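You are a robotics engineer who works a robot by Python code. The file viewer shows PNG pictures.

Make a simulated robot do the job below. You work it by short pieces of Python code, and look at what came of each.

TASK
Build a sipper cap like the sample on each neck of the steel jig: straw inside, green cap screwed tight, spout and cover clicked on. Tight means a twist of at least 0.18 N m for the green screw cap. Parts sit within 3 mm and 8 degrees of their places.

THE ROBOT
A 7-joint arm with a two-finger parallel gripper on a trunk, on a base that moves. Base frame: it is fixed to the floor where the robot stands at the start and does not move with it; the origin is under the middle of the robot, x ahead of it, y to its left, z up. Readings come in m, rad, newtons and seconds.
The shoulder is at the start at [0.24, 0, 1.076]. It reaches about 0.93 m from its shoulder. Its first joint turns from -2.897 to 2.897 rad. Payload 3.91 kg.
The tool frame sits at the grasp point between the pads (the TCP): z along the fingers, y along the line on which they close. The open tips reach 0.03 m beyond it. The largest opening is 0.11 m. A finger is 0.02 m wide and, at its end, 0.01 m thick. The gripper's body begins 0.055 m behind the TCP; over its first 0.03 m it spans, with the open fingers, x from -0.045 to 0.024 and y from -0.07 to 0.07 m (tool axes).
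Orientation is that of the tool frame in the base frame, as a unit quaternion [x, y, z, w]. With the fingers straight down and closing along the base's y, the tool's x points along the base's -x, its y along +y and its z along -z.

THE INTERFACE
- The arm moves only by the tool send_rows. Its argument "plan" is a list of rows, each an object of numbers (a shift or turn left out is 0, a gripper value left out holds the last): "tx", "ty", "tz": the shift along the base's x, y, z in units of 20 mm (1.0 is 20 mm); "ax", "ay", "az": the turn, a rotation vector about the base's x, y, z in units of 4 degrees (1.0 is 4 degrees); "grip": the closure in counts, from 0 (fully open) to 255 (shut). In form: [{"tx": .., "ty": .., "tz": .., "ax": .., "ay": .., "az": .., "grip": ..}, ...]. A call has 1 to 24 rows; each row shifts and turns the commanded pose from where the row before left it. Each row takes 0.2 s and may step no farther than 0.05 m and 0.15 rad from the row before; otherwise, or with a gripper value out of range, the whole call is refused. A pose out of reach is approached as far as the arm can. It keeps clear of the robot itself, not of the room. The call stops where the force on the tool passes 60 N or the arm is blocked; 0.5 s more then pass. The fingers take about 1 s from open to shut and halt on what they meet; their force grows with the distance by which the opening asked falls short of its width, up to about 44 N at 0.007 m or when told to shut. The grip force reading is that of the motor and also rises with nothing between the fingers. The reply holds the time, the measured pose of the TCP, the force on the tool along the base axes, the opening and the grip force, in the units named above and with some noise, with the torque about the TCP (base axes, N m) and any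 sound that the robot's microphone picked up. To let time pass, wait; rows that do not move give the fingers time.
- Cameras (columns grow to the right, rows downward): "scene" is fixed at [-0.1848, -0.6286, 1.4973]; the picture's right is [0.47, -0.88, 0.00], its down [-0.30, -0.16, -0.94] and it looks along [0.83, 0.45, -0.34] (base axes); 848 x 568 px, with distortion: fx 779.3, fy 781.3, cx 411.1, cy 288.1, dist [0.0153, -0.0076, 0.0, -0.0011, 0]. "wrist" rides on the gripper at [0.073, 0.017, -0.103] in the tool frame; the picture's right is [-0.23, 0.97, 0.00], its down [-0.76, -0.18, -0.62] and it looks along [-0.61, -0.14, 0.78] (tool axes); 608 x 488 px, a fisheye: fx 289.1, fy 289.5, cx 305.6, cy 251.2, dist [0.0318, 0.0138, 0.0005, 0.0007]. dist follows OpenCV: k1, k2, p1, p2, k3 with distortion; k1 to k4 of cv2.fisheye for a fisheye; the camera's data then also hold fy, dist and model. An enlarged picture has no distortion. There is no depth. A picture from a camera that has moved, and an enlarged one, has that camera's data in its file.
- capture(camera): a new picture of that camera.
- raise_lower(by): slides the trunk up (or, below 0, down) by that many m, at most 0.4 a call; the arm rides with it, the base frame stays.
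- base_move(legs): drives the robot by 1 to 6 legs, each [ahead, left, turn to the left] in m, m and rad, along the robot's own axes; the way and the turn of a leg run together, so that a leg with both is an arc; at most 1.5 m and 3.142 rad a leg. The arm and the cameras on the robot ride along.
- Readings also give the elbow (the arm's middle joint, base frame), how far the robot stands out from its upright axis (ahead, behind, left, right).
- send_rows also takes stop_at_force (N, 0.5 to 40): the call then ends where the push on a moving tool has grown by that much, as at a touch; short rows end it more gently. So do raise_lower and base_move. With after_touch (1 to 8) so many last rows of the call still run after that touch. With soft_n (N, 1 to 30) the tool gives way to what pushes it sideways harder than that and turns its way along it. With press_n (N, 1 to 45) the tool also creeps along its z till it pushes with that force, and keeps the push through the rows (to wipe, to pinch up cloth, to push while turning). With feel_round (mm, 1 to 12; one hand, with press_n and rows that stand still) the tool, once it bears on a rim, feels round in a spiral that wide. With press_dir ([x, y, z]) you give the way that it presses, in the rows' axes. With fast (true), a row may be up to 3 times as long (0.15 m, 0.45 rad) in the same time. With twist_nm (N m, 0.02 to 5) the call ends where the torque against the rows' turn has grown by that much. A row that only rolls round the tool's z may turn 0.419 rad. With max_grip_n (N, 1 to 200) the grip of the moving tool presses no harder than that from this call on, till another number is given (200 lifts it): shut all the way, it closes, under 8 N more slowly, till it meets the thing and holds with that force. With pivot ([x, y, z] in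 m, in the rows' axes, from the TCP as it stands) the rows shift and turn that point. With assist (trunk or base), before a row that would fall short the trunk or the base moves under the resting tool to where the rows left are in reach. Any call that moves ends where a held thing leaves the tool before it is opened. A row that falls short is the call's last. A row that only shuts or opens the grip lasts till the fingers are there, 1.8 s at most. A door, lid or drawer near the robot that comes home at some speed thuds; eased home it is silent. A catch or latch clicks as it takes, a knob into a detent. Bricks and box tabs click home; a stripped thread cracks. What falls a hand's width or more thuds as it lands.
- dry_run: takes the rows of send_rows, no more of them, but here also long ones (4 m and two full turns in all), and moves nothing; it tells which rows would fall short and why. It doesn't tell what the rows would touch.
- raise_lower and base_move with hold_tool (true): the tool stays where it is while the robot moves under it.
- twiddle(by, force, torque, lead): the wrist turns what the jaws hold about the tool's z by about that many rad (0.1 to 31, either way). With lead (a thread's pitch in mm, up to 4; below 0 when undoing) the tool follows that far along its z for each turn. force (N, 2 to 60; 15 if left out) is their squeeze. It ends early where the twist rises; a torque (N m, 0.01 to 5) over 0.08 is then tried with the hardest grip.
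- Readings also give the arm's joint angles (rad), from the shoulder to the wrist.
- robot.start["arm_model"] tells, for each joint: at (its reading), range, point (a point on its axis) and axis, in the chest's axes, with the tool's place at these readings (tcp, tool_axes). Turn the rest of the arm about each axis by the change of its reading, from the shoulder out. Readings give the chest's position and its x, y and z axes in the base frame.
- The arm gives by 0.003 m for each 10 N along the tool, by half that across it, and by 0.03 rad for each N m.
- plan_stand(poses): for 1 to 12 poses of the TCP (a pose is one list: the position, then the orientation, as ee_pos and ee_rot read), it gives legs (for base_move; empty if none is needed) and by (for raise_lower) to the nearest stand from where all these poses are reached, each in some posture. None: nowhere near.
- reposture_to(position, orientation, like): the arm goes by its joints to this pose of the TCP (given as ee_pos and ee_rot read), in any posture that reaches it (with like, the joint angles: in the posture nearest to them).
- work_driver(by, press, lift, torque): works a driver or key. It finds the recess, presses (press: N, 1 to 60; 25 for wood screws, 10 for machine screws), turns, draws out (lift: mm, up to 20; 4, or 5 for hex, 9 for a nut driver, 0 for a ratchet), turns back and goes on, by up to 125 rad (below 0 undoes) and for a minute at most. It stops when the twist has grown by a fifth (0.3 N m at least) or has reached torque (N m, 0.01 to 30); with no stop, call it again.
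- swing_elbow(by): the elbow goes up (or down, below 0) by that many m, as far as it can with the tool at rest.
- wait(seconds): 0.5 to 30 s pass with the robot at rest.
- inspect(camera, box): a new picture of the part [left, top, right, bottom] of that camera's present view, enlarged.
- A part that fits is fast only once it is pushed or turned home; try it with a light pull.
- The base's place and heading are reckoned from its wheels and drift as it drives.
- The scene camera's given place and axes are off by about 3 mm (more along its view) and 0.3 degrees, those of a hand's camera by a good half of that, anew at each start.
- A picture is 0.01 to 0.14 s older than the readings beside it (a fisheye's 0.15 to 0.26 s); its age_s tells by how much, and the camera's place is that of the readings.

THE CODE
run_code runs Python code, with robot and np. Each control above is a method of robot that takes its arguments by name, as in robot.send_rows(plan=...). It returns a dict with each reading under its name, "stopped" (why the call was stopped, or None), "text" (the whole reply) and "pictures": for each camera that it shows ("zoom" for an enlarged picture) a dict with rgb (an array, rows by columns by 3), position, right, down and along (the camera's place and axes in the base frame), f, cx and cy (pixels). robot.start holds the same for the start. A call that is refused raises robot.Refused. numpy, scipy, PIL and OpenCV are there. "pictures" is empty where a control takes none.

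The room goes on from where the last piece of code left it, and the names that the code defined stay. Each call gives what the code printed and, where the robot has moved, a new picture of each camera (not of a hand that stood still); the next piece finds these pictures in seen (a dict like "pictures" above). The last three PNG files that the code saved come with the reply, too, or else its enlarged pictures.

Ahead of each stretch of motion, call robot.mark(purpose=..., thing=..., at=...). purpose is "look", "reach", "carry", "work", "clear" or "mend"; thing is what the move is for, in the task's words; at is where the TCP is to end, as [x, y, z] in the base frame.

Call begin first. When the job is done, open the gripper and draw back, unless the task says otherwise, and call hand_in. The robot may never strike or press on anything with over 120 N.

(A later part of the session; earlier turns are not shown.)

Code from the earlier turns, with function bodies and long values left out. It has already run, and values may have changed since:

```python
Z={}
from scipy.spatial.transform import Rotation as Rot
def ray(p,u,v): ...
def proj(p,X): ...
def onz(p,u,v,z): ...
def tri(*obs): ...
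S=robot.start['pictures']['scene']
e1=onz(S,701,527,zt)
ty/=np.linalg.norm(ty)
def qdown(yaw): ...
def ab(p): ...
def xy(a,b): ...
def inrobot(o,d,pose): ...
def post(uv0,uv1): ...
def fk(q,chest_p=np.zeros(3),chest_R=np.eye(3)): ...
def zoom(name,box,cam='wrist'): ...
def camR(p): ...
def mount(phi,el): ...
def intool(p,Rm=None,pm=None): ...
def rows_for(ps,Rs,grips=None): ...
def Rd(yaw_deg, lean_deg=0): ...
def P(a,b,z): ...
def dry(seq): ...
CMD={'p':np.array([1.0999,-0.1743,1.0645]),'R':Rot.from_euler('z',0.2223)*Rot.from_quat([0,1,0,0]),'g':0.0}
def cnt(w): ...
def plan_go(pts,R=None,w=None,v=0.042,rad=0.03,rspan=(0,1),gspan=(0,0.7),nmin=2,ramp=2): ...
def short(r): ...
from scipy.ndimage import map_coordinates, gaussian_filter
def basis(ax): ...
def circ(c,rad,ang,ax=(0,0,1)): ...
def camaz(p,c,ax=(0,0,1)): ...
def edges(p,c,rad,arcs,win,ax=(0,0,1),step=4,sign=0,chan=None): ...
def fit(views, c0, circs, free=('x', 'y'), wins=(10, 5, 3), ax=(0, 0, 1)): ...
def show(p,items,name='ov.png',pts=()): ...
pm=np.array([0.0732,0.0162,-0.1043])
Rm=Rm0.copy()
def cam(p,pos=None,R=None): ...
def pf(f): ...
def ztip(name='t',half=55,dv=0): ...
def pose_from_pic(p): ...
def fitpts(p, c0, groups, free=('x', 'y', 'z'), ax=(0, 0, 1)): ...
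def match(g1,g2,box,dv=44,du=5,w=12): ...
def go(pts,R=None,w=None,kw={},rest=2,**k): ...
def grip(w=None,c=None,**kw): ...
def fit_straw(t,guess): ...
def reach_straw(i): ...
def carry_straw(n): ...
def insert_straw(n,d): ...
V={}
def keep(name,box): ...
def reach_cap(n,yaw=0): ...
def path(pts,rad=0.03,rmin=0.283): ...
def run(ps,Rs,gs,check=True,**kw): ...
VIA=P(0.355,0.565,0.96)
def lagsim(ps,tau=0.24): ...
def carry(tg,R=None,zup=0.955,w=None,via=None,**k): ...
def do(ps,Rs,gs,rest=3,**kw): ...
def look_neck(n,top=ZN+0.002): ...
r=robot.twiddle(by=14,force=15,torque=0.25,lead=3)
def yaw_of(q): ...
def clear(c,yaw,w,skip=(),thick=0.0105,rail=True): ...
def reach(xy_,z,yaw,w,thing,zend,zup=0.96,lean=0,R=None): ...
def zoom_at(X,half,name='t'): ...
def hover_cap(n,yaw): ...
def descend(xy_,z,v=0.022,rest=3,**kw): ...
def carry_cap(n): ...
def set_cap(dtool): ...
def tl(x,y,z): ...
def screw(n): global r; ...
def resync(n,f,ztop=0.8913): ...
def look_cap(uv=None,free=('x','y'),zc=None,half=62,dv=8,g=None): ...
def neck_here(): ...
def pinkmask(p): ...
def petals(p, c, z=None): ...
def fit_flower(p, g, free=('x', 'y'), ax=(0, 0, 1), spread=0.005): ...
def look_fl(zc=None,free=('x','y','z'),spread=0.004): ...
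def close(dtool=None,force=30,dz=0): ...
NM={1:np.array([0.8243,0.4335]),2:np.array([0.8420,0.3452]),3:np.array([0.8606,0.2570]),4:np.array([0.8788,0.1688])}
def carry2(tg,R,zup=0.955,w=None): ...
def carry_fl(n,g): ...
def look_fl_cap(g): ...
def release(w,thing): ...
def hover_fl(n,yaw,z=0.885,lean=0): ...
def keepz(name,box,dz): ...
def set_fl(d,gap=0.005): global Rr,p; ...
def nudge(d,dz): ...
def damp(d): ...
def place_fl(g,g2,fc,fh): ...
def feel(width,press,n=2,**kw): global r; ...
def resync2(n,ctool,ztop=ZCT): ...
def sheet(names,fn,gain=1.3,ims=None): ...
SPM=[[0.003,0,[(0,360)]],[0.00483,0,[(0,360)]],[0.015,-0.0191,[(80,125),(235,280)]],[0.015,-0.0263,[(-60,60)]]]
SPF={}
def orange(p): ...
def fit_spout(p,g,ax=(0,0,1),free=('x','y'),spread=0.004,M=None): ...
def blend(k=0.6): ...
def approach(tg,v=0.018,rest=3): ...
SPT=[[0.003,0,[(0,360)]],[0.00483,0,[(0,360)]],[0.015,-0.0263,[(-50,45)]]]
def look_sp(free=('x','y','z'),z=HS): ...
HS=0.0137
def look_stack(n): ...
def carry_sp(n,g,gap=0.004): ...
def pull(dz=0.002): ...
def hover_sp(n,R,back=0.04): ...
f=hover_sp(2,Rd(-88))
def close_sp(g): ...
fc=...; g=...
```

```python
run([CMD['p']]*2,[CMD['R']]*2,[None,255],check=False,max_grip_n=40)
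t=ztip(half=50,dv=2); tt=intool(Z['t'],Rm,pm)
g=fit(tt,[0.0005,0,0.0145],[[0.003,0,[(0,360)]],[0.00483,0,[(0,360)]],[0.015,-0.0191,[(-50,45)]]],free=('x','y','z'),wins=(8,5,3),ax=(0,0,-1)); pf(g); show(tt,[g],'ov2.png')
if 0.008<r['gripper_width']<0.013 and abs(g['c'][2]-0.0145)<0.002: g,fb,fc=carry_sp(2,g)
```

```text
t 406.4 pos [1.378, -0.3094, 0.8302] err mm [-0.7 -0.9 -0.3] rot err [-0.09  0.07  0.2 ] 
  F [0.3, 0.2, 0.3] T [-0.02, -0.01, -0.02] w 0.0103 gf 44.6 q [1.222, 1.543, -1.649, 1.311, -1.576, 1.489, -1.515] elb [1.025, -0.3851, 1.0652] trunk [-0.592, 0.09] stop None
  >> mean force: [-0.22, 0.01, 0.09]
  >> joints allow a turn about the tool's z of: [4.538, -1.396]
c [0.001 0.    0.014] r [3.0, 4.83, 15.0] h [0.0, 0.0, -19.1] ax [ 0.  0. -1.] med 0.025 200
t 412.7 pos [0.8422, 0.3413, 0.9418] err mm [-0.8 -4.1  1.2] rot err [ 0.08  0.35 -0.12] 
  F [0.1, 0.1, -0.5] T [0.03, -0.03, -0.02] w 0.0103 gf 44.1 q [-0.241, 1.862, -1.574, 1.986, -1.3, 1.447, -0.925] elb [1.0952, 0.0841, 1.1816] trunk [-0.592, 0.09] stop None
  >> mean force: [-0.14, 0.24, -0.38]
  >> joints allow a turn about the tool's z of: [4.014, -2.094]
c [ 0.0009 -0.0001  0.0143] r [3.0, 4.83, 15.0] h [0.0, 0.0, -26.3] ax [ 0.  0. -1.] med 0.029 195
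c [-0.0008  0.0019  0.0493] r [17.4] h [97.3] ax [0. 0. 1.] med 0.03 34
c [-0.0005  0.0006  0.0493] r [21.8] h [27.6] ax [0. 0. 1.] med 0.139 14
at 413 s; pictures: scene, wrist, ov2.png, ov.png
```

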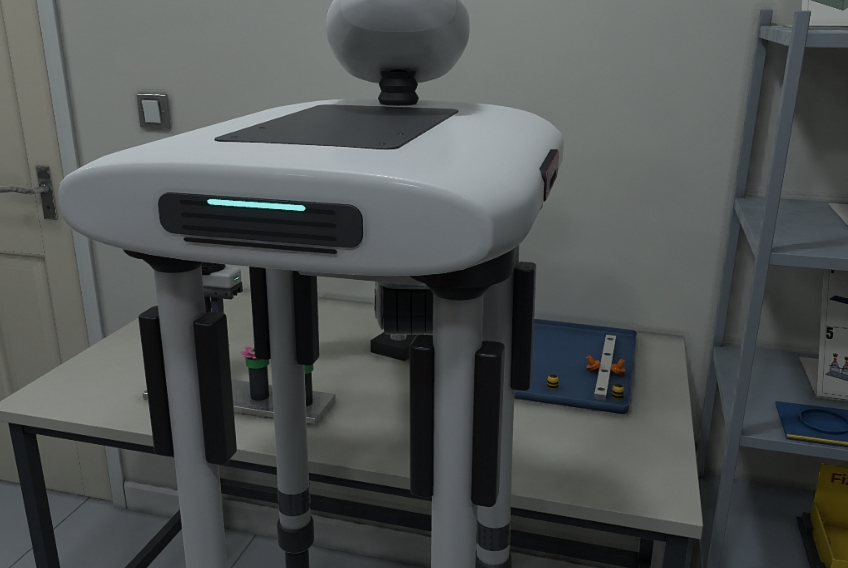

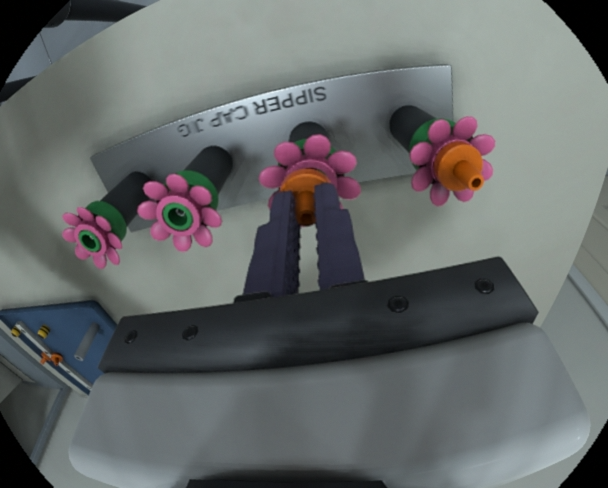

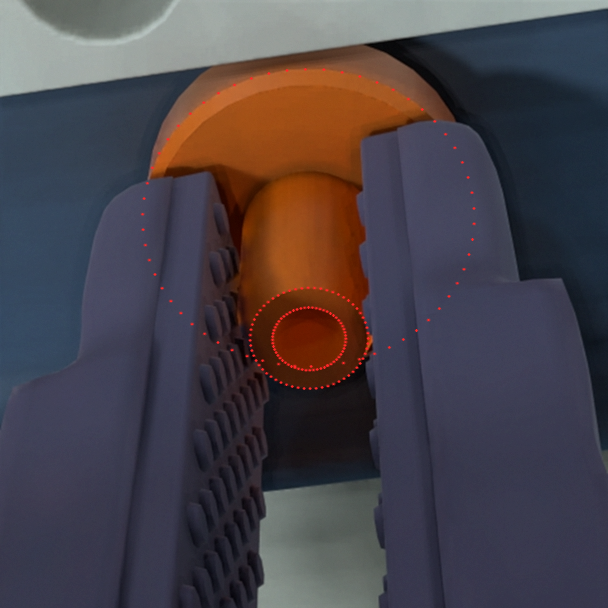

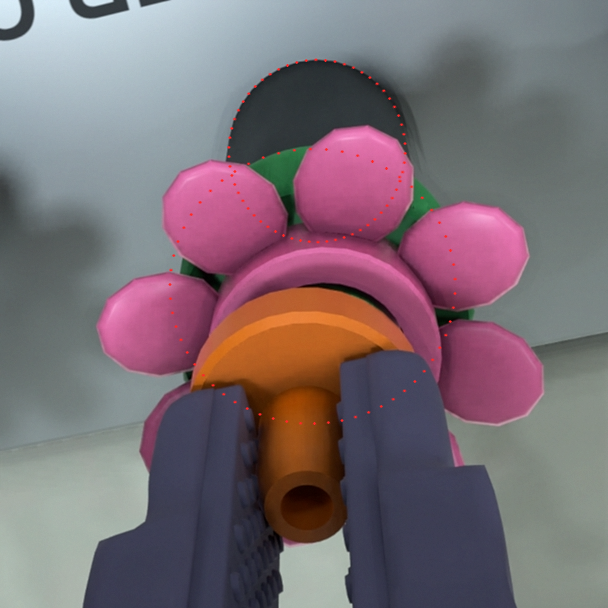

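```python
MEANERR=np.array([-0.0002,-0.0017,-0.0003])
def align(dtool,dz):
    dw=CMD['R'].apply([dtool[0],dtool[1],0])+blend(0.45)*[1,1,0]
    d=CMD['R'].inv().apply(dw)*1000; print('nudge',d[:2]); nudge(d[:2],dz)
def seat(n,thing,zseat,press=25,width=2):
    robot.mark(purpose='work',thing=thing,at=[float(NM[n][0]),float(NM[n][1]),float(zseat)])
    z0=r['ee_pos'][2]; feel(width,press); snapped='snap' in r['text'].split('chest axes')[1] or 'click' in r['text'].split('chest axes')[1]
    print('sank',round((z0-r['ee_pos'][2])*1000,1),'snapped',snapped)
    CMD['p']=np.r_[CMD['p'][:2],r['ee_pos'][2]]; return snapped
def place_sp(n,g,fb):
    align(fb['c']-g['c'],-0.0025)
    fb,fc=look_stack(n); d=(fb['c']-g['c'])[:2]*1000; print('left',d)
    sn=seat(n,'spout',0.931,width=2 if np.hypot(*d)<1.2 else 3)
    g=look_sp(z=0.0135); fb,fc=look_stack(n)
    if sn:
        resync2(n,np.r_[fb['c'][:2],g['c'][2]+0.0265]); CMD['p'][2]-=max(0,r['wrist_force'][2])*0.0003
        F=pull(0.002); print('pull',F); return F<-1.5
    return False
ok=place_sp(2,g,fb)
```

```text
nudge [-1.1123  1.0562]
t 413.4 pos [0.8432, 0.343, 0.9398] err mm [-0.6 -3.7  1.7] rot err [ 0.08  0.35 -0.23] 
  F [-0.1, 0.6, -0.6] T [-0.01, 0.01, 0.02] w 0.0103 gf 44.1 q [-0.243, 1.859, -1.58, 1.981, -1.306, 1.445, -0.93] elb [1.0934, 0.0837, 1.1778] trunk [-0.592, 0.09] stop None
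  >> mean force: [0.48, 0.01, -0.13]
  >> joints allow a turn about the tool's z of: [4.014, -2.094]
c [0.0011 0.0007 0.0468] r [17.4] h [97.3] ax [0. 0. 1.] med 0.036 35
c [ 0.0013 -0.0007  0.0468] r [21.8] h [27.6] ax [0. 0. 1.] med 0.133 11
left [0.2136 0.8105]
t 415.6 pos [0.8423, 0.3426, 0.9307] err mm [-1.5 -4.1 -7.4] rot err [-0.01  0.11 -0.01] 
  F [0.0, 0.2, 0.6] T [0.0, 0.01, 0.01] w 0.0103 gf 43.9 q [-0.251, 1.852, -1.597, 1.981, -1.323, 1.436, -0.927] elb [1.0954, 0.0873, 1.1737] trunk [-0.592, 0.091] stop stopped in row 2: it sank and bears again, or is held from two sides; the commanded pose is now the measured one
  >> mean force: [0.05, 0.38, 6.03]
  >> joints allow a turn about the tool's z of: [4.014, -2.094]
  >> the tool went since the first touch: [-0.0007, 0.0004, -0.0008]
  >> heard: snap
  >> stopped in row 2: it sank and bears again, or is held from two sides; the commanded pose is now the measured one
sank 9.1 snapped True
c [ 0.0012 -0.      0.0138] r [3.0, 4.83, 15.0] h [0.0, 0.0, -26.3] ax [ 0.  0. -1.] med 0.038 195
c [0.0014 0.     0.0394] r [17.4] h [97.3] ax [0. 0. 1.] med 0.043 34
c [0.0014 0.0004 0.0394] r [21.8] h [27.6] ax [0. 0. 1.] med 0.059 14
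tilt [ 0.0528  0.0183 -0.0203]
[0.8434 0.3455 0.9316]
t 416.9 pos [0.8423, 0.3427, 0.9308] err mm [-1.1 -2.8 -2.6] rot err [-0.17 -0.03  0.01] 
  F [-1.3, -0.4, -6.2] T [0.0, 0.03, 0.02] w 0.0103 gf 44.0 q [-0.251, 1.852, -1.597, 1.983, -1.321, 1.436, -0.927] elb [1.09, 0.0836, 1.1756] trunk [-0.592, 0.091] stop None
  >> mean force: [-1.49, -0.39, -5.63]
  >> joints allow a turn about the tool's z of: [4.014, -2.094]
pull -5.63
at 417 s; pictures: scene, wrist, ov.png
```

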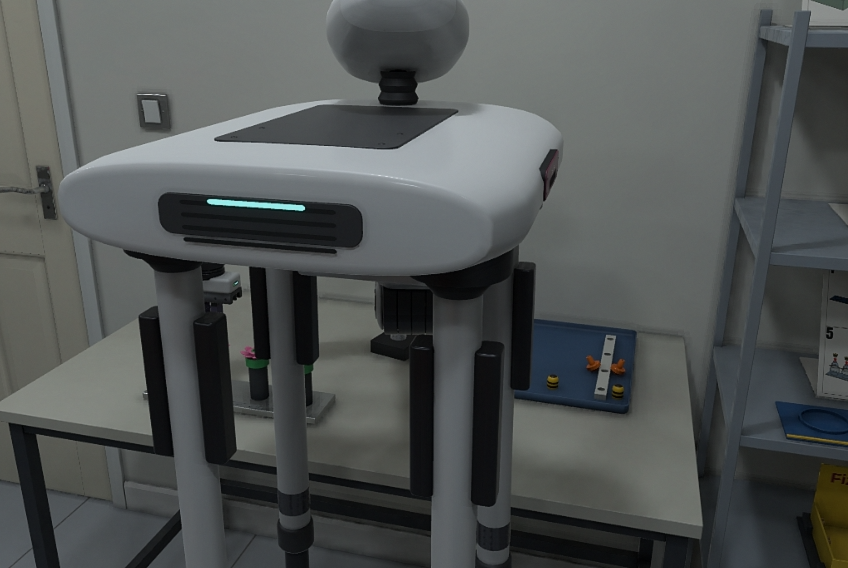

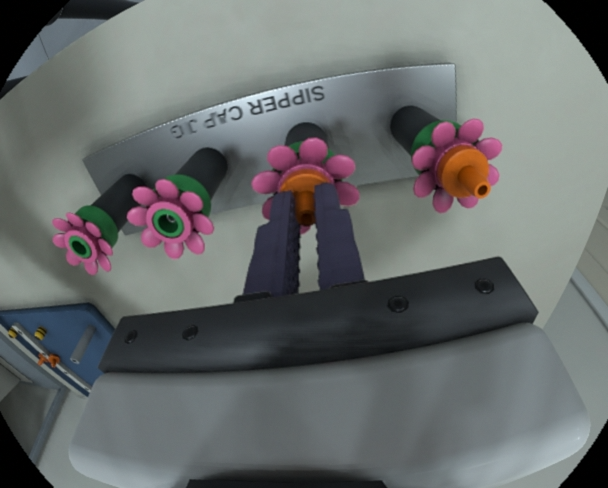

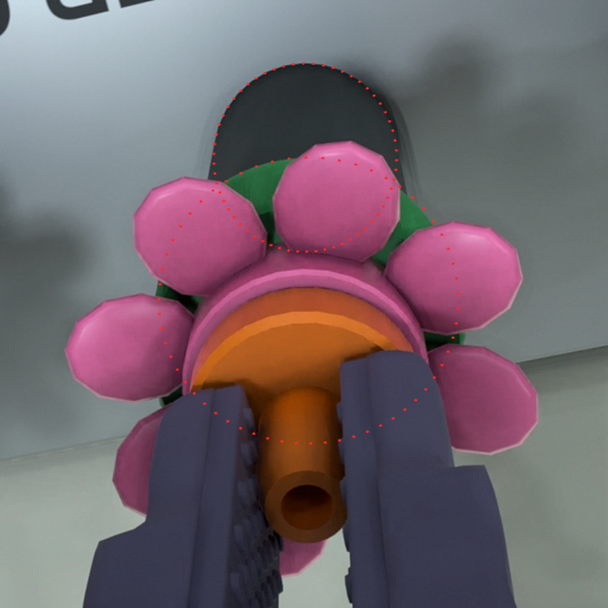

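```python
def R_along(ax,xhint):
    z=-np.array(ax)/np.linalg.norm(ax); y=np.cross(z,xhint); y/=np.linalg.norm(y); return Rot.from_matrix(np.stack([np.cross(y,z),y,z],1))
for n,nm in ((3,'s2_sp3'),(4,'s2_sp4')):
    f1=fit_spout(V[nm],SPF[n]['c'],SPF[n]['ax'],free=('x','y','z','tx','ty'),spread=0.004); pf(f1); print(SPF[n]['c'],SPF[n]['ax'])
a3_=np.array([-0.041,0.529,0.8477]); SPF[3]=dict(c=np.array([1.2907,-0.2620,0.8128]),ax=a3_/np.linalg.norm(a3_))
h3=np.r_[a3_[:2],0]; R3=R_along(a3_,h3/np.linalg.norm(h3)); print(R3.as_matrix())
def reach(xy_,z,yaw,w,thing,zend,zup=0.96,lean=0,R=None):
    tg=np.r_[xy_,z]
    robot.mark(purpose='reach',thing=thing,at=[float(xy_[0]),float(xy_[1]),float(zend)])
    p=CMD['p']
    ps,Rs,gs=plan_go([[p[0],p[1],zup],np.r_[VIA[:2],zup],tg],Rd(yaw,lean) if R is None else R,w,rad=[0.035,0.12],v=0.048,ramp=3,rspan=(0.1,0.92),gspan=(0.2,0.8))
    if gs is not None: gs=[None]*6+gs[6:]
    X=lagsim(ps); lat=np.linalg.norm(X[:,:2]-p[:2],axis=1)
    print('z when 3/10/30 mm aside',[round(float(X[np.argmax(lat>x),2]),3) for x in (0.003,0.01,0.03)],'rows',len(ps)-1)
    return do(ps,Rs,gs)
release(0.026,'spout')
f=hover_sp(3,R3)
```

```text
c [ 1.29   -0.2611  0.8137] r [3.0, 4.83, 15.0, 15.0] h [0.0, 0.0, -19.1, -26.3] ax [-0.0356  0.5316  0.8463] med 0.023 231
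[ 1.2909 -0.2615  0.8124] [-0.0444  0.5232  0.851 ]
c [ 1.3017 -0.3293  0.8153] r [3.0, 4.83, 15.0, 15.0] h [0.0, 0.0, -19.1, -26.3] ax [ 0.129  -0.3239  0.9373] med 0.017 228
[ 1.302  -0.3296  0.8151] [ 0.1021 -0.321   0.9416]
[[-0.0655  0.997   0.041 ]
 [ 0.8451  0.0773 -0.529 ]
 [-0.5306  0.     -0.8477]]
t 418.1 pos [0.8423, 0.3428, 0.9308] err mm [-1.1 -2.7 -2.6] rot err [-0.07  0.1   0.01] 
  F [-0.6, 0.0, 0.2] T [0.0, -0.01, -0.02] w 0.0263 gf 0.2 q [-0.251, 1.852, -1.597, 1.981, -1.321, 1.436, -0.927] elb [1.09, 0.0836, 1.1756] trunk [-0.592, 0.091] stop None
  >> mean force: [-0.39, -0.48, -0.26]
  >> joints allow a turn about the tool's z of: [4.014, -2.094]
z when 3/10/30 mm aside [0.956, 0.968, 0.978] rows 20
t 422.8 pos [1.2874, -0.2351, 0.8566] err mm [-1.1 -1.5 -1.7] rot err [-0.16 -0.04  0.13] 
  F [-0.5, 0.0, -0.4] T [-0.01, -0.03, 0.0] w 0.0263 gf 0.1 q [1.147, 1.847, -1.906, 1.887, -1.773, 1.597, -0.696] elb [1.0404, -0.3627, 1.1657] trunk [-0.592, 0.091] stop None
  >> mean force: [0.05, -0.01, 0.18]
  >> joints allow a turn about the tool's z of: [3.84, -2.269]
c [ 1.2897 -0.2637  0.816 ] r [3.0, 4.83, 15.0, 15.0] h [0.0, 0.0, -19.1, -26.3] ax [-0.041   0.529   0.8477] med 0.123 157
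[-0.9513 -1.7414  3.1755]
at 423 s; pictures: scene, wrist, ov2.png
```

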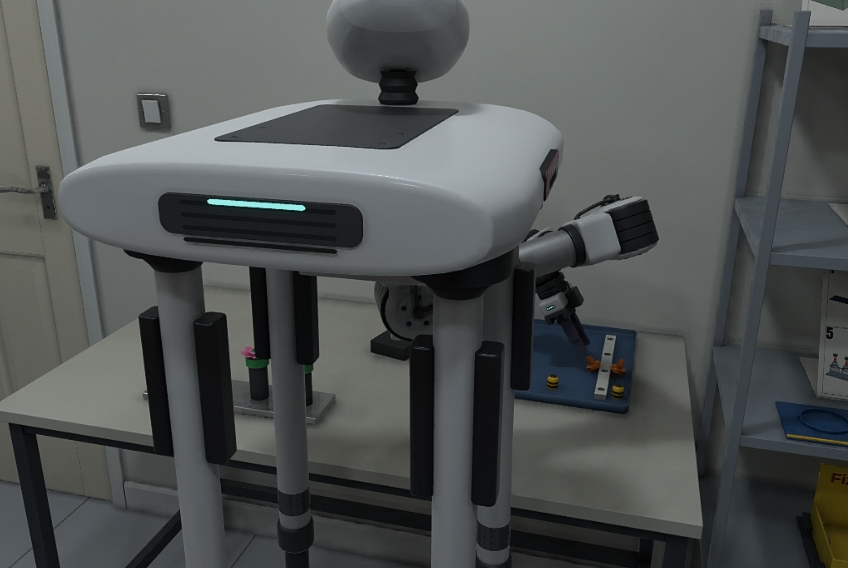

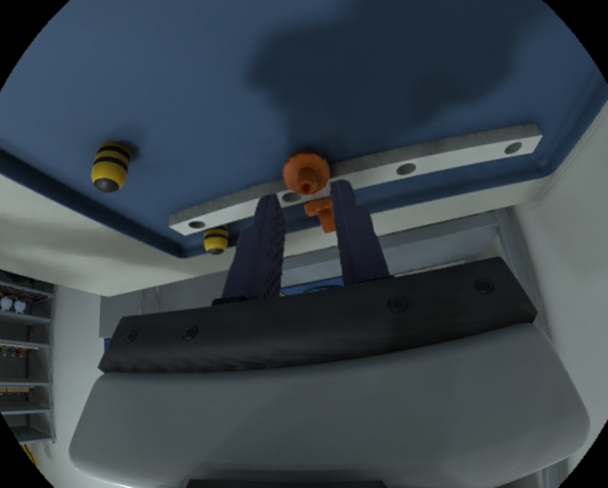

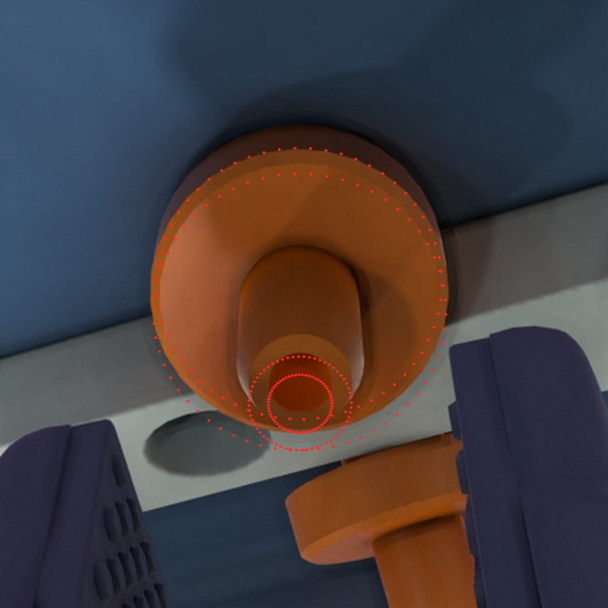

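```python
def fit_spout(p,g,ax=(0,0,1),free=('x','y'),spread=0.004,M=None):
    ax=np.array(ax,float); u,v,_=basis(ax); rgb=p['rgb'].astype(float)+3
    red=gaussian_filter(rgb[...,1]/rgb[...,0],1.0); A=np.radians(np.arange(0,360,8)); sc=[]
    om=gaussian_filter((rgb[...,0]>1.35*rgb[...,2]).astype(float),1.0)
    az=camaz(p,g,ax); An=az+np.radians(np.arange(-50,51,5))
    for dx in np.arange(-spread,spread+1e-6,0.0004):
        for dy in np.arange(-spread,spread+1e-6,0.0004):
            c=np.array(g)+u*dx+v*dy; s=0
            for rad,sg in ((0.0025,-1),(0.0036,1)):
                q=proj(p,circ(c,rad,A,ax)); s+=6*sg*map_coordinates(red,[q[:,1],q[:,0]],order=1,mode='nearest').mean()
            for rad,sg in ((0.0143,1),(0.0157,-1)):
                q=proj(p,circ(c-0.0263*ax,rad,An,ax)); s+=sg*map_coordinates(om,[q[:,1],q[:,0]],order=1,mode='nearest').mean()
            sc.append((s,tuple(c)))
    c=np.array(max(sc)[1])
    return fit(p,c,SPM if M is None else M,free=free,wins=(8,5,3),ax=ax)
t=cam(Z['t']); ax=SPF[3]['ax']
f=fit_spout(t,SPF[3]['c']+[0,0,0.001],ax,free=('x','y','z')); pf(f); show(t,[f],'ov2.png')
f2=fit(t,f['c'],SPM,free=('x','y','z','tx','ty'),wins=(4,3),ax=ax); pf(f2); print(np.degrees(np.arccos(f2['ax']@ax)), (f['c']-SPF[3]['c'])*1000)
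if f['med']<0.05:
    approach(f['c']+blend(0.4)+ax*(HS+0.0010))
    g=look_sp(z=0.0145)
```

```text
c [ 1.2901 -0.261   0.8154] r [3.0, 4.83, 15.0, 15.0] h [0.0, 0.0, -19.1, -26.3] ax [-0.041   0.529   0.8477] med 0.022 216
c [ 1.2902 -0.2607  0.8156] r [3.0, 4.83, 15.0, 15.0] h [0.0, 0.0, -19.1, -26.3] ax [-0.0371  0.5311  0.8465] med 0.018 218
0.2616294588974288 [-0.5564  0.9832  2.6353]
t 424.3 pos [1.2892, -0.2545, 0.8263] err mm [ 0.  -1.3 -1. ] rot err [-0.16 -0.04  0.13] 
  F [0.5, 0.3, 0.2] T [-0.02, 0.02, 0.01] w 0.0263 gf 0.1 q [1.159, 1.806, -1.963, 1.859, -1.831, 1.548, -0.709] elb [1.0373, -0.3643, 1.148] trunk [-0.592, 0.091] stop None
  >> mean force: [0.45, 0.12, -0.26]
  >> joints allow a turn about the tool's z of: [3.84, -2.269]
c [-0.0003 -0.0009  0.0142] r [3.0, 4.83, 15.0] h [0.0, 0.0, -26.3] ax [ 0.  0. -1.] med 0.021 200
at 424 s; pictures: scene, wrist, ov2.png, ov.png
```

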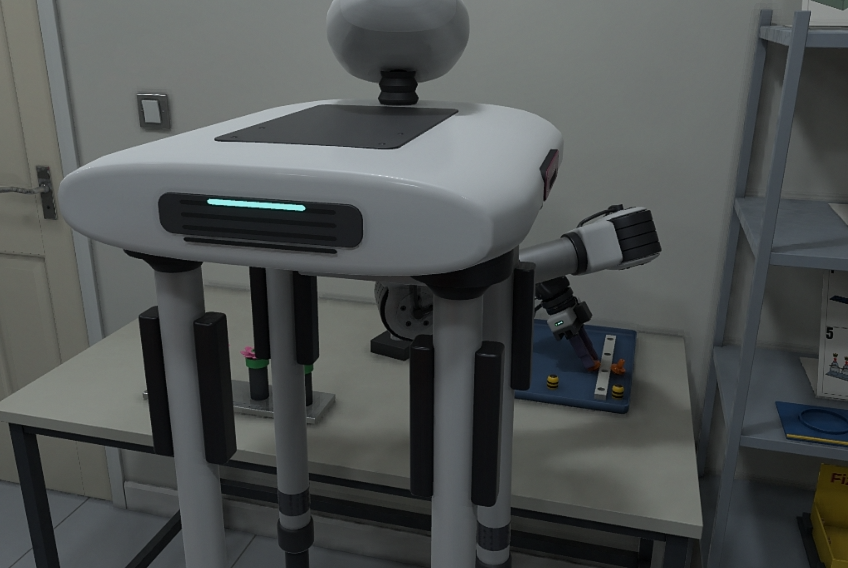

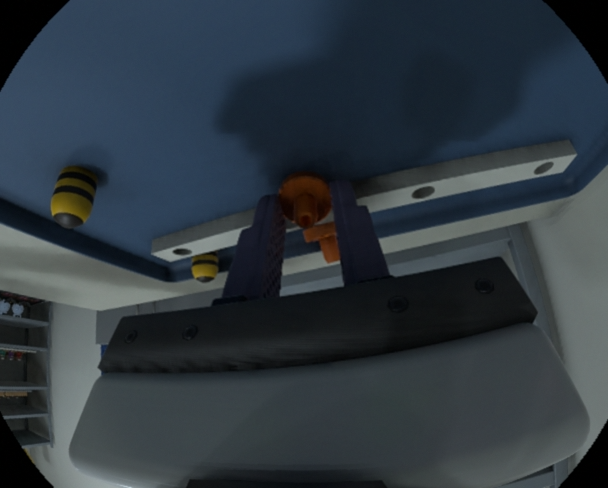

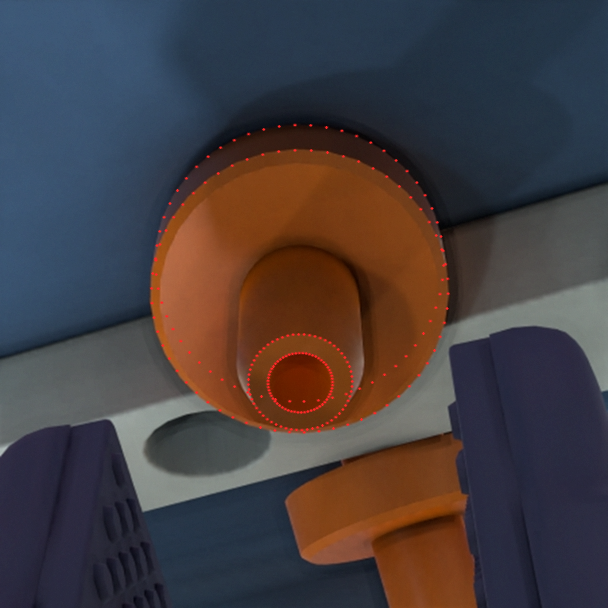

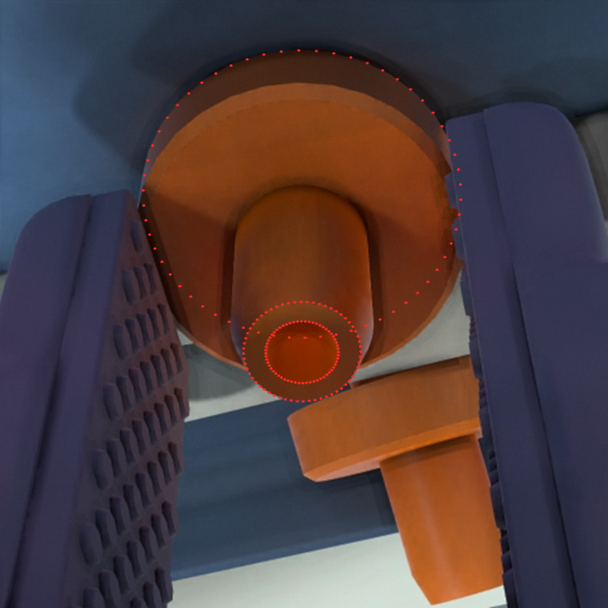

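```python
g=close_sp(g)
tt=intool(Z['t'],Rm,pm); pf(fit(tt,g['c'],SPT,free=('x','y','tx','ty'),wins=(4,3),ax=(0,0,-1)))
if 0.008<r['gripper_width']<0.013 and g['med']<0.06: g,fb,fc=carry_sp(3,g)
```

```text
t 425.1 pos [1.2892, -0.2545, 0.8263] err mm [ 0.  -1.3 -1. ] rot err [-0.16 -0.04  0.13] 
  F [0.4, 0.1, 0.2] T [0.02, 0.01, 0.01] w 0.0103 gf 44.3 q [1.159, 1.806, -1.963, 1.859, -1.831, 1.548, -0.709] elb [1.0373, -0.3643, 1.148] trunk [-0.592, 0.091] stop None
  >> mean force: [-0.13, 0.01, -0.03]
  >> joints allow a turn about the tool's z of: [3.84, -2.269]
c [-0.0009  0.0014  0.0148] r [3.0, 4.83, 15.0] h [0.0, 0.0, -26.3] ax [ 0.  0. -1.] med 0.102 146
c [-0.0008  0.0015  0.0148] r [3.0, 4.83, 15.0] h [0.0, 0.0, -26.3] ax [-0.0061  0.014  -0.9999] med 0.089 140
at 425 s; pictures: scene, wrist, ov.png
```

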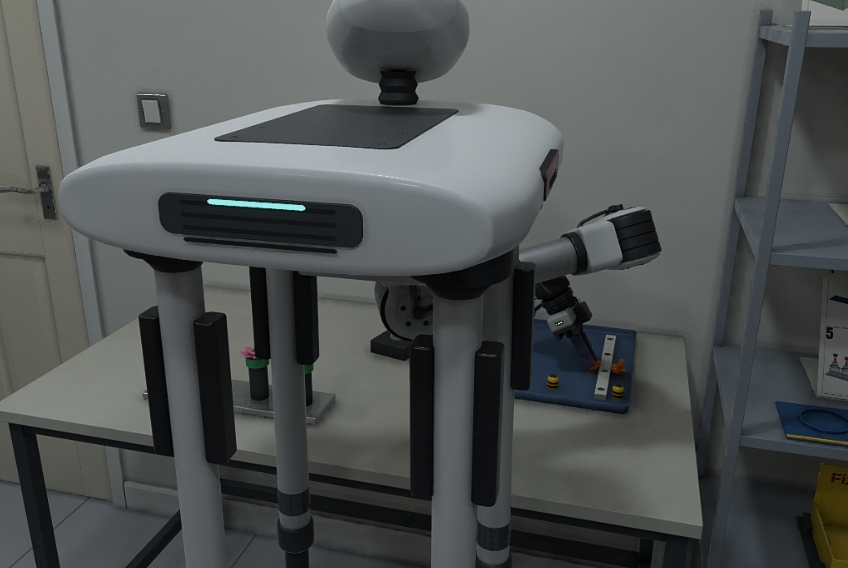

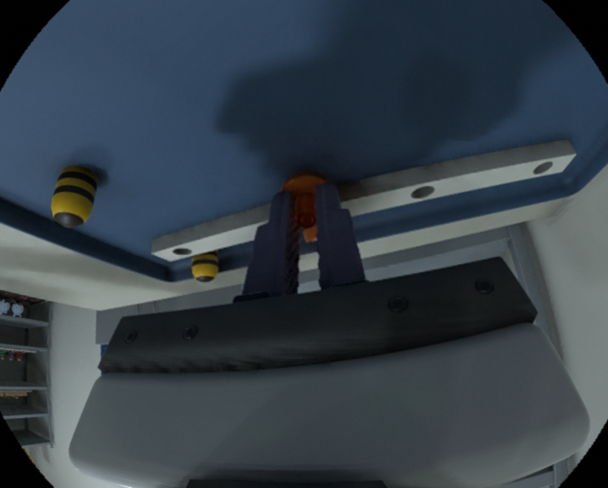

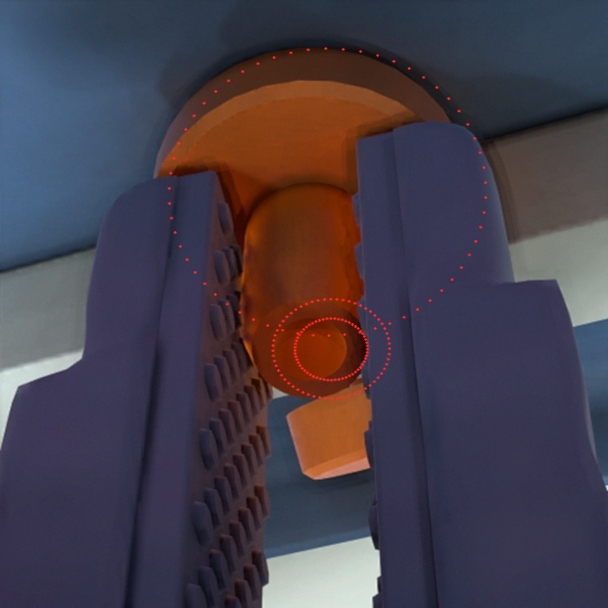

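```python
def look_sp(free=('x','y','z'),z=HS):
    t=ztip(half=50,dv=2); tt=intool(Z['t'],Rm,pm); best=None
    held=r['gripper_width']<0.014
    for gx in np.arange(-0.003,0.0031,0.001):
        for gy in ([0] if held else [-0.002,-0.001,0,0.001,0.002]):
            f=fit(tt,[gx,gy,z],SPT,free=('x','y'),wins=(8,4),ax=(0,0,-1)); s=f['n']/(1+f['med']/0.05)
            if best is None or s>best[0]: best=(s,f)
    f=fit(tt,best[1]['c'],SPT,free=free,wins=(4,3),ax=(0,0,-1)); pf(f); show(tt,[f],'ov2.png'); return f
g=look_sp(z=0.0142)
if g['med']>0.06: g=dict(c=np.array([0,0,0.0142]))
g,fb,fc=carry_sp(3,g)
```

```text
c [-0.0003 -0.0002  0.0145] r [3.0, 4.83, 15.0] h [0.0, 0.0, -26.3] ax [ 0.  0. -1.] med 0.024 197
t 430.4 pos [0.859, 0.2589, 0.9426] err mm [-1.3  1.7  1.5] rot err [-0.13  0.1   0.11] 
  F [0.7, 0.2, 1.3] T [0.03, 0.0, 0.0] w 0.0103 gf 44.1 q [-0.028, 1.834, -1.482, 2.255, -1.309, 1.471, -0.859] elb [1.1333, 0.016, 1.1756] trunk [-0.592, 0.091] stop None
  >> mean force: [0.54, -0.03, -0.25]
  >> joints allow a turn about the tool's z of: [3.84, -2.094]
c [-0.0003 -0.0002  0.0145] r [3.0, 4.83, 15.0] h [0.0, 0.0, -26.3] ax [ 0.  0. -1.] med 0.016 194
c [ 0.0004 -0.0018  0.0498] r [17.4] h [97.3] ax [0. 0. 1.] med 0.027 33
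c [ 0.0005 -0.0017  0.0498] r [21.8] h [27.6] ax [0. 0. 1.] med 0.04 15
at 430 s; pictures: scene, wrist, ov2.png, ov.png
```

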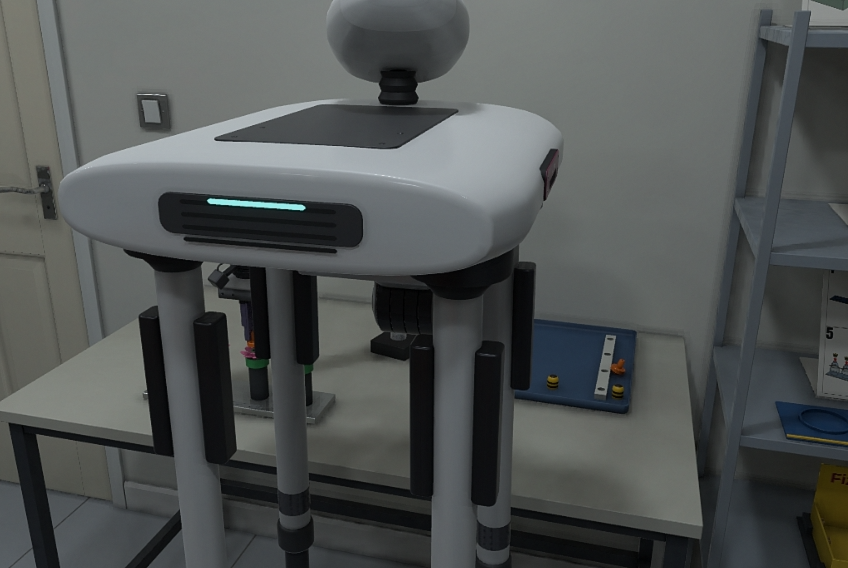

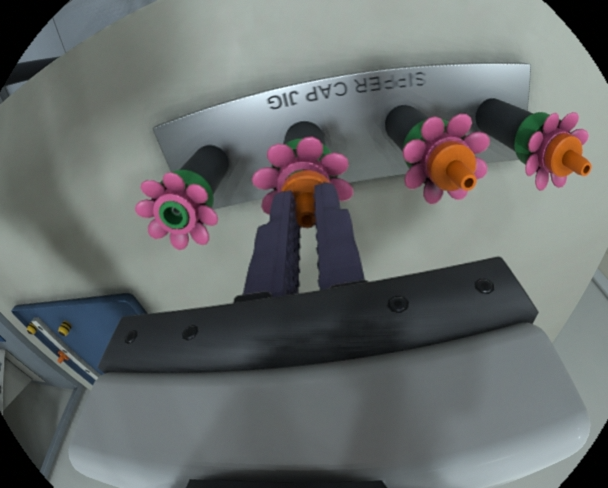

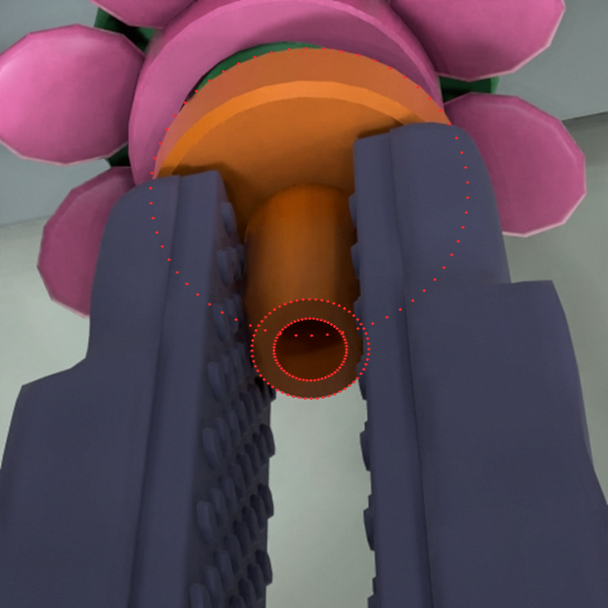

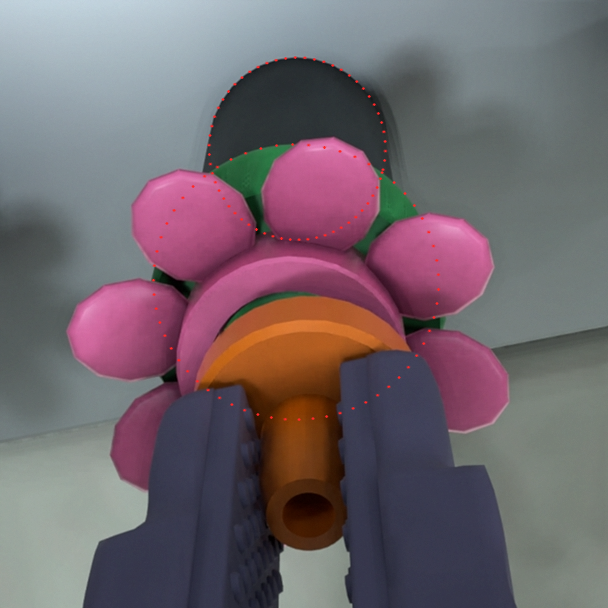

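```python
def align(dtool,dz):
    dw=CMD['R'].apply([dtool[0],dtool[1],0])+blend(0.2)*[1,1,0]
    d=CMD['R'].inv().apply(dw)*1000; print('nudge',d[:2]); nudge(d[:2],dz)
def pull(dz=0.0016):
    p=CMD['p']; ps=[p]+[p+[0,0,dz*k/3] for k in (1,2,3,3,3,3)]
    run(ps,[CMD['R']]*7,None,check=False); return r['mean force'][2]
def place_sp(n,g,fb):
    align(fb['c']-g['c'],-0.0025)
    fb,fc=look_stack(n); d=(fb['c']-g['c'])[:2]*1000; print('left',d)
    sn=seat(n,'spout',0.931,width=2 if np.hypot(*d)<1.2 else 3)
    g=look_sp(z=0.0138); fb,fc=look_stack(n)
    if sn:
        F0=max(0,r['wrist_force'][2])
        resync2(n,np.r_[fb['c'][:2],g['c'][2]+0.026]); CMD['p'][2]-=F0*0.0003
        F=pull(0.0014+F0*0.0003); print('pull',F); return F<-1.5
    return False
ok=place_sp(3,g,fb)
```

```text
nudge [ 0.8135 -0.879 ]
t 431.1 pos [0.8607, 0.2566, 0.9407] err mm [1.  0.5 2.1] rot err [0.   0.   0.11] 
  F [-0.2, -1.2, 0.3] T [0.02, 0.0, -0.01] w 0.0103 gf 44.0 q [-0.028, 1.833, -1.489, 2.262, -1.316, 1.468, -0.855] elb [1.129, 0.0152, 1.1717] trunk [-0.592, 0.091] stop None
  >> mean force: [-0.08, -0.06, -0.22]
  >> joints allow a turn about the tool's z of: [3.84, -2.094]
c [-0.     -0.0006  0.0473] r [17.4] h [97.3] ax [0. 0. 1.] med 0.029 35
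c [ 0.     -0.0004  0.0473] r [21.8] h [27.6] ax [0. 0. 1.] med 0.032 15
left [ 0.3212 -0.4212]
t 433.4 pos [0.8619, 0.2554, 0.9314] err mm [ 2.2 -0.7 -7.2] rot err [-0.25  0.2   0.11] 
  F [0.6, 0.8, 0.2] T [0.04, -0.01, -0.02] w 0.0103 gf 43.8 q [-0.028, 1.822, -1.51, 2.264, -1.332, 1.457, -0.857] elb [1.1301, 0.0148, 1.1691] trunk [-0.592, 0.09] stop stopped in row 2: it sank and bears again, or is held from two sides; the commanded pose is now the measured one
  >> mean force: [1.51, -0.3, 5.86]
  >> joints allow a turn about the tool's z of: [3.84, -2.094]
  >> the tool went since the first touch: [0.0005, -0.0001, -0.0008]
  >> heard: snap
  >> stopped in row 2: it sank and bears again, or is held from two sides; the commanded pose is now the measured one
sank 9.3 snapped True
c [ 0.0001 -0.0001  0.0138] r [3.0, 4.83, 15.0] h [0.0, 0.0, -26.3] ax [ 0.  0. -1.] med 0.029 189
c [-0.0002  0.0004  0.0401] r [17.4] h [97.3] ax [0. 0. 1.] med 0.042 35
c [-0.      0.0001  0.0401] r [21.8] h [27.6] ax [0. 0. 1.] med 0.037 16
tilt [-0.2716  0.1168  0.1026]
[0.8605 0.2568 0.9311]
t 434.7 pos [0.862, 0.2555, 0.9314] err mm [ 1.5 -1.3 -1.1] rot err [-0.22  0.17  0.12] 
  F [-3.0, -1.2, -2.4] T [0.03, 0.05, 0.0] w 0.0103 gf 44.1 q [-0.028, 1.82, -1.51, 2.262, -1.332, 1.457, -0.86] elb [1.1301, 0.0148, 1.1691] trunk [-0.592, 0.09] stop None
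  >> mean force: [-2.8, -1.09, -2.81]
  >> joints allow a turn about the tool's z of: [3.84, -2.094]
pull -2.81
at 435 s; pictures: scene, wrist, ov2.png, ov.png
```

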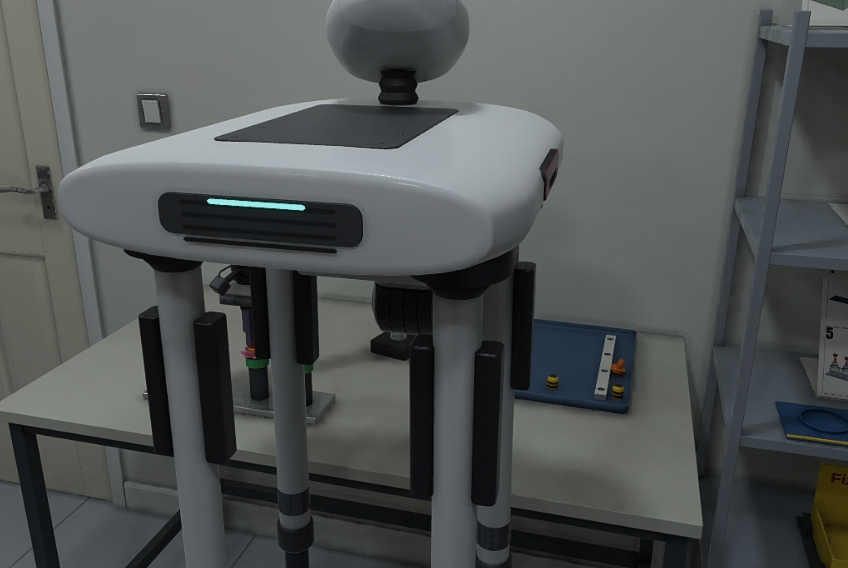

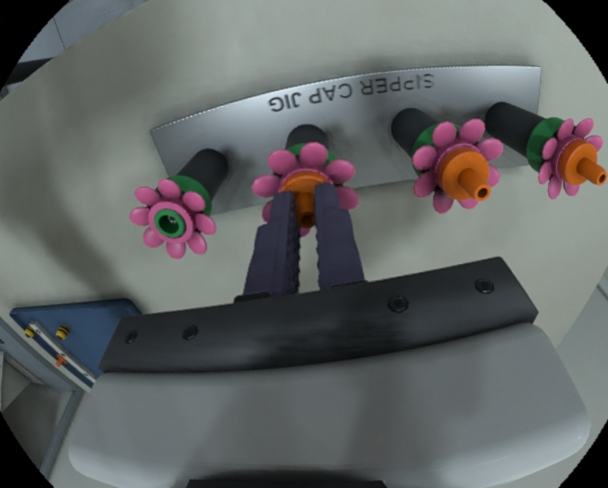

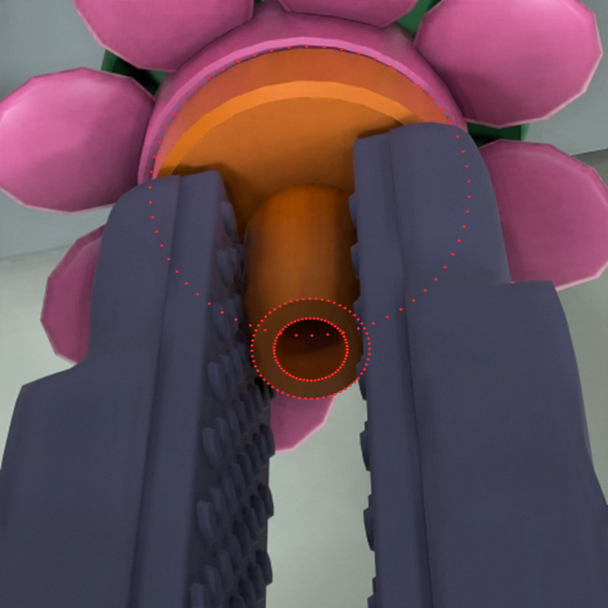

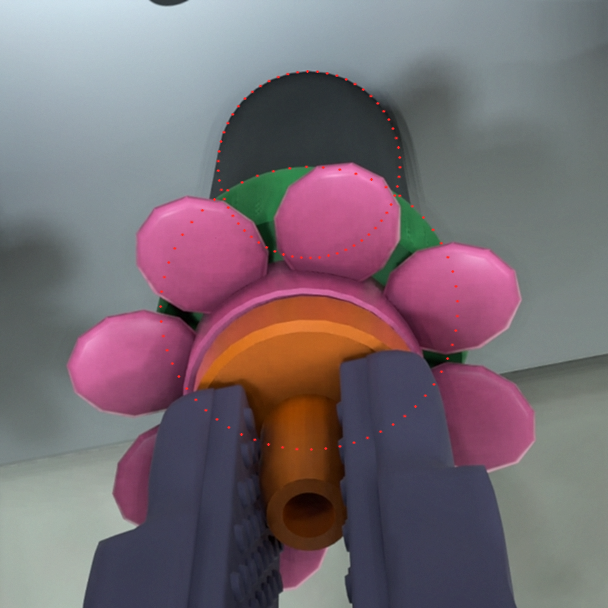

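```python
a4_=np.array([0.122,-0.323,0.9385]); a4_/=np.linalg.norm(a4_); SPF[4]=dict(c=np.array([1.3017,-0.3293,0.8155]),ax=a4_)
h4=-np.r_[a4_[:2],0]; R4=R_along(a4_,h4/np.linalg.norm(h4)); print(R4.as_matrix())
release(0.026,'spout')
f=hover_sp(4,R4)
t=cam(Z['t']); f2=fit(t,f['c'],[SPM[0],SPM[1],[0.015,-0.0191,[(-125,125)]]],free=('x','y','z','tx','ty'),wins=(5,3),ax=a4_); pf(f2); print(np.degrees(np.arccos(f2['ax']@a4_))); show(t,[f2]);
```

```text
[[-0.3316  0.9355 -0.122 ]
 [ 0.878   0.3533  0.323 ]
 [ 0.3453  0.     -0.9385]]
t 435.5 pos [0.8616, 0.2567, 0.9322] err mm [ 1.1 -0.1 -0.3] rot err [ 0.27 -0.12  0.12] 
  F [-0.4, 1.0, 0.7] T [-0.01, 0.03, -0.02] w 0.0264 gf 0.0 q [-0.028, 1.824, -1.508, 2.264, -1.333, 1.459, -0.857] elb [1.1306, 0.0169, 1.171] trunk [-0.592, 0.09] stop None
  >> mean force: [-1.88, -0.46, -1.58]
  >> joints allow a turn about the tool's z of: [3.84, -2.094]
z when 3/10/30 mm aside [0.956, 0.967, 0.978] rows 21
t 440.4 pos [1.3101, -0.3477, 0.8658] err mm [ 1.8 -1.1 -0.1] rot err [-0.09  0.02  0.  ] 
  F [0.3, 0.6, 0.4] T [-0.03, 0.01, 0.01] w 0.0264 gf 0.0 q [1.391, 1.447, -1.457, 1.293, -1.379, 1.728, -1.777] elb [0.9729, -0.4197, 1.0364] trunk [-0.592, 0.09] stop None
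  >> mean force: [-0.09, -0.12, -0.29]
  >> joints allow a turn about the tool's z of: [4.887, -1.222]
c [ 1.2996 -0.3283  0.8163] r [3.0, 4.83, 15.0, 15.0] h [0.0, 0.0, -19.1, -26.3] ax [ 0.122  -0.323   0.9385] med 0.037 230
[-2.0936  0.9864  0.7993]
c [ 1.2997 -0.3283  0.8165] r [3.0, 4.83, 15.0] h [0.0, 0.0, -19.1] ax [ 0.1291 -0.3242  0.9371] med 0.023 238
0.41885698317838066
at 440 s; pictures: scene, wrist, ov2.png, ov.png
```

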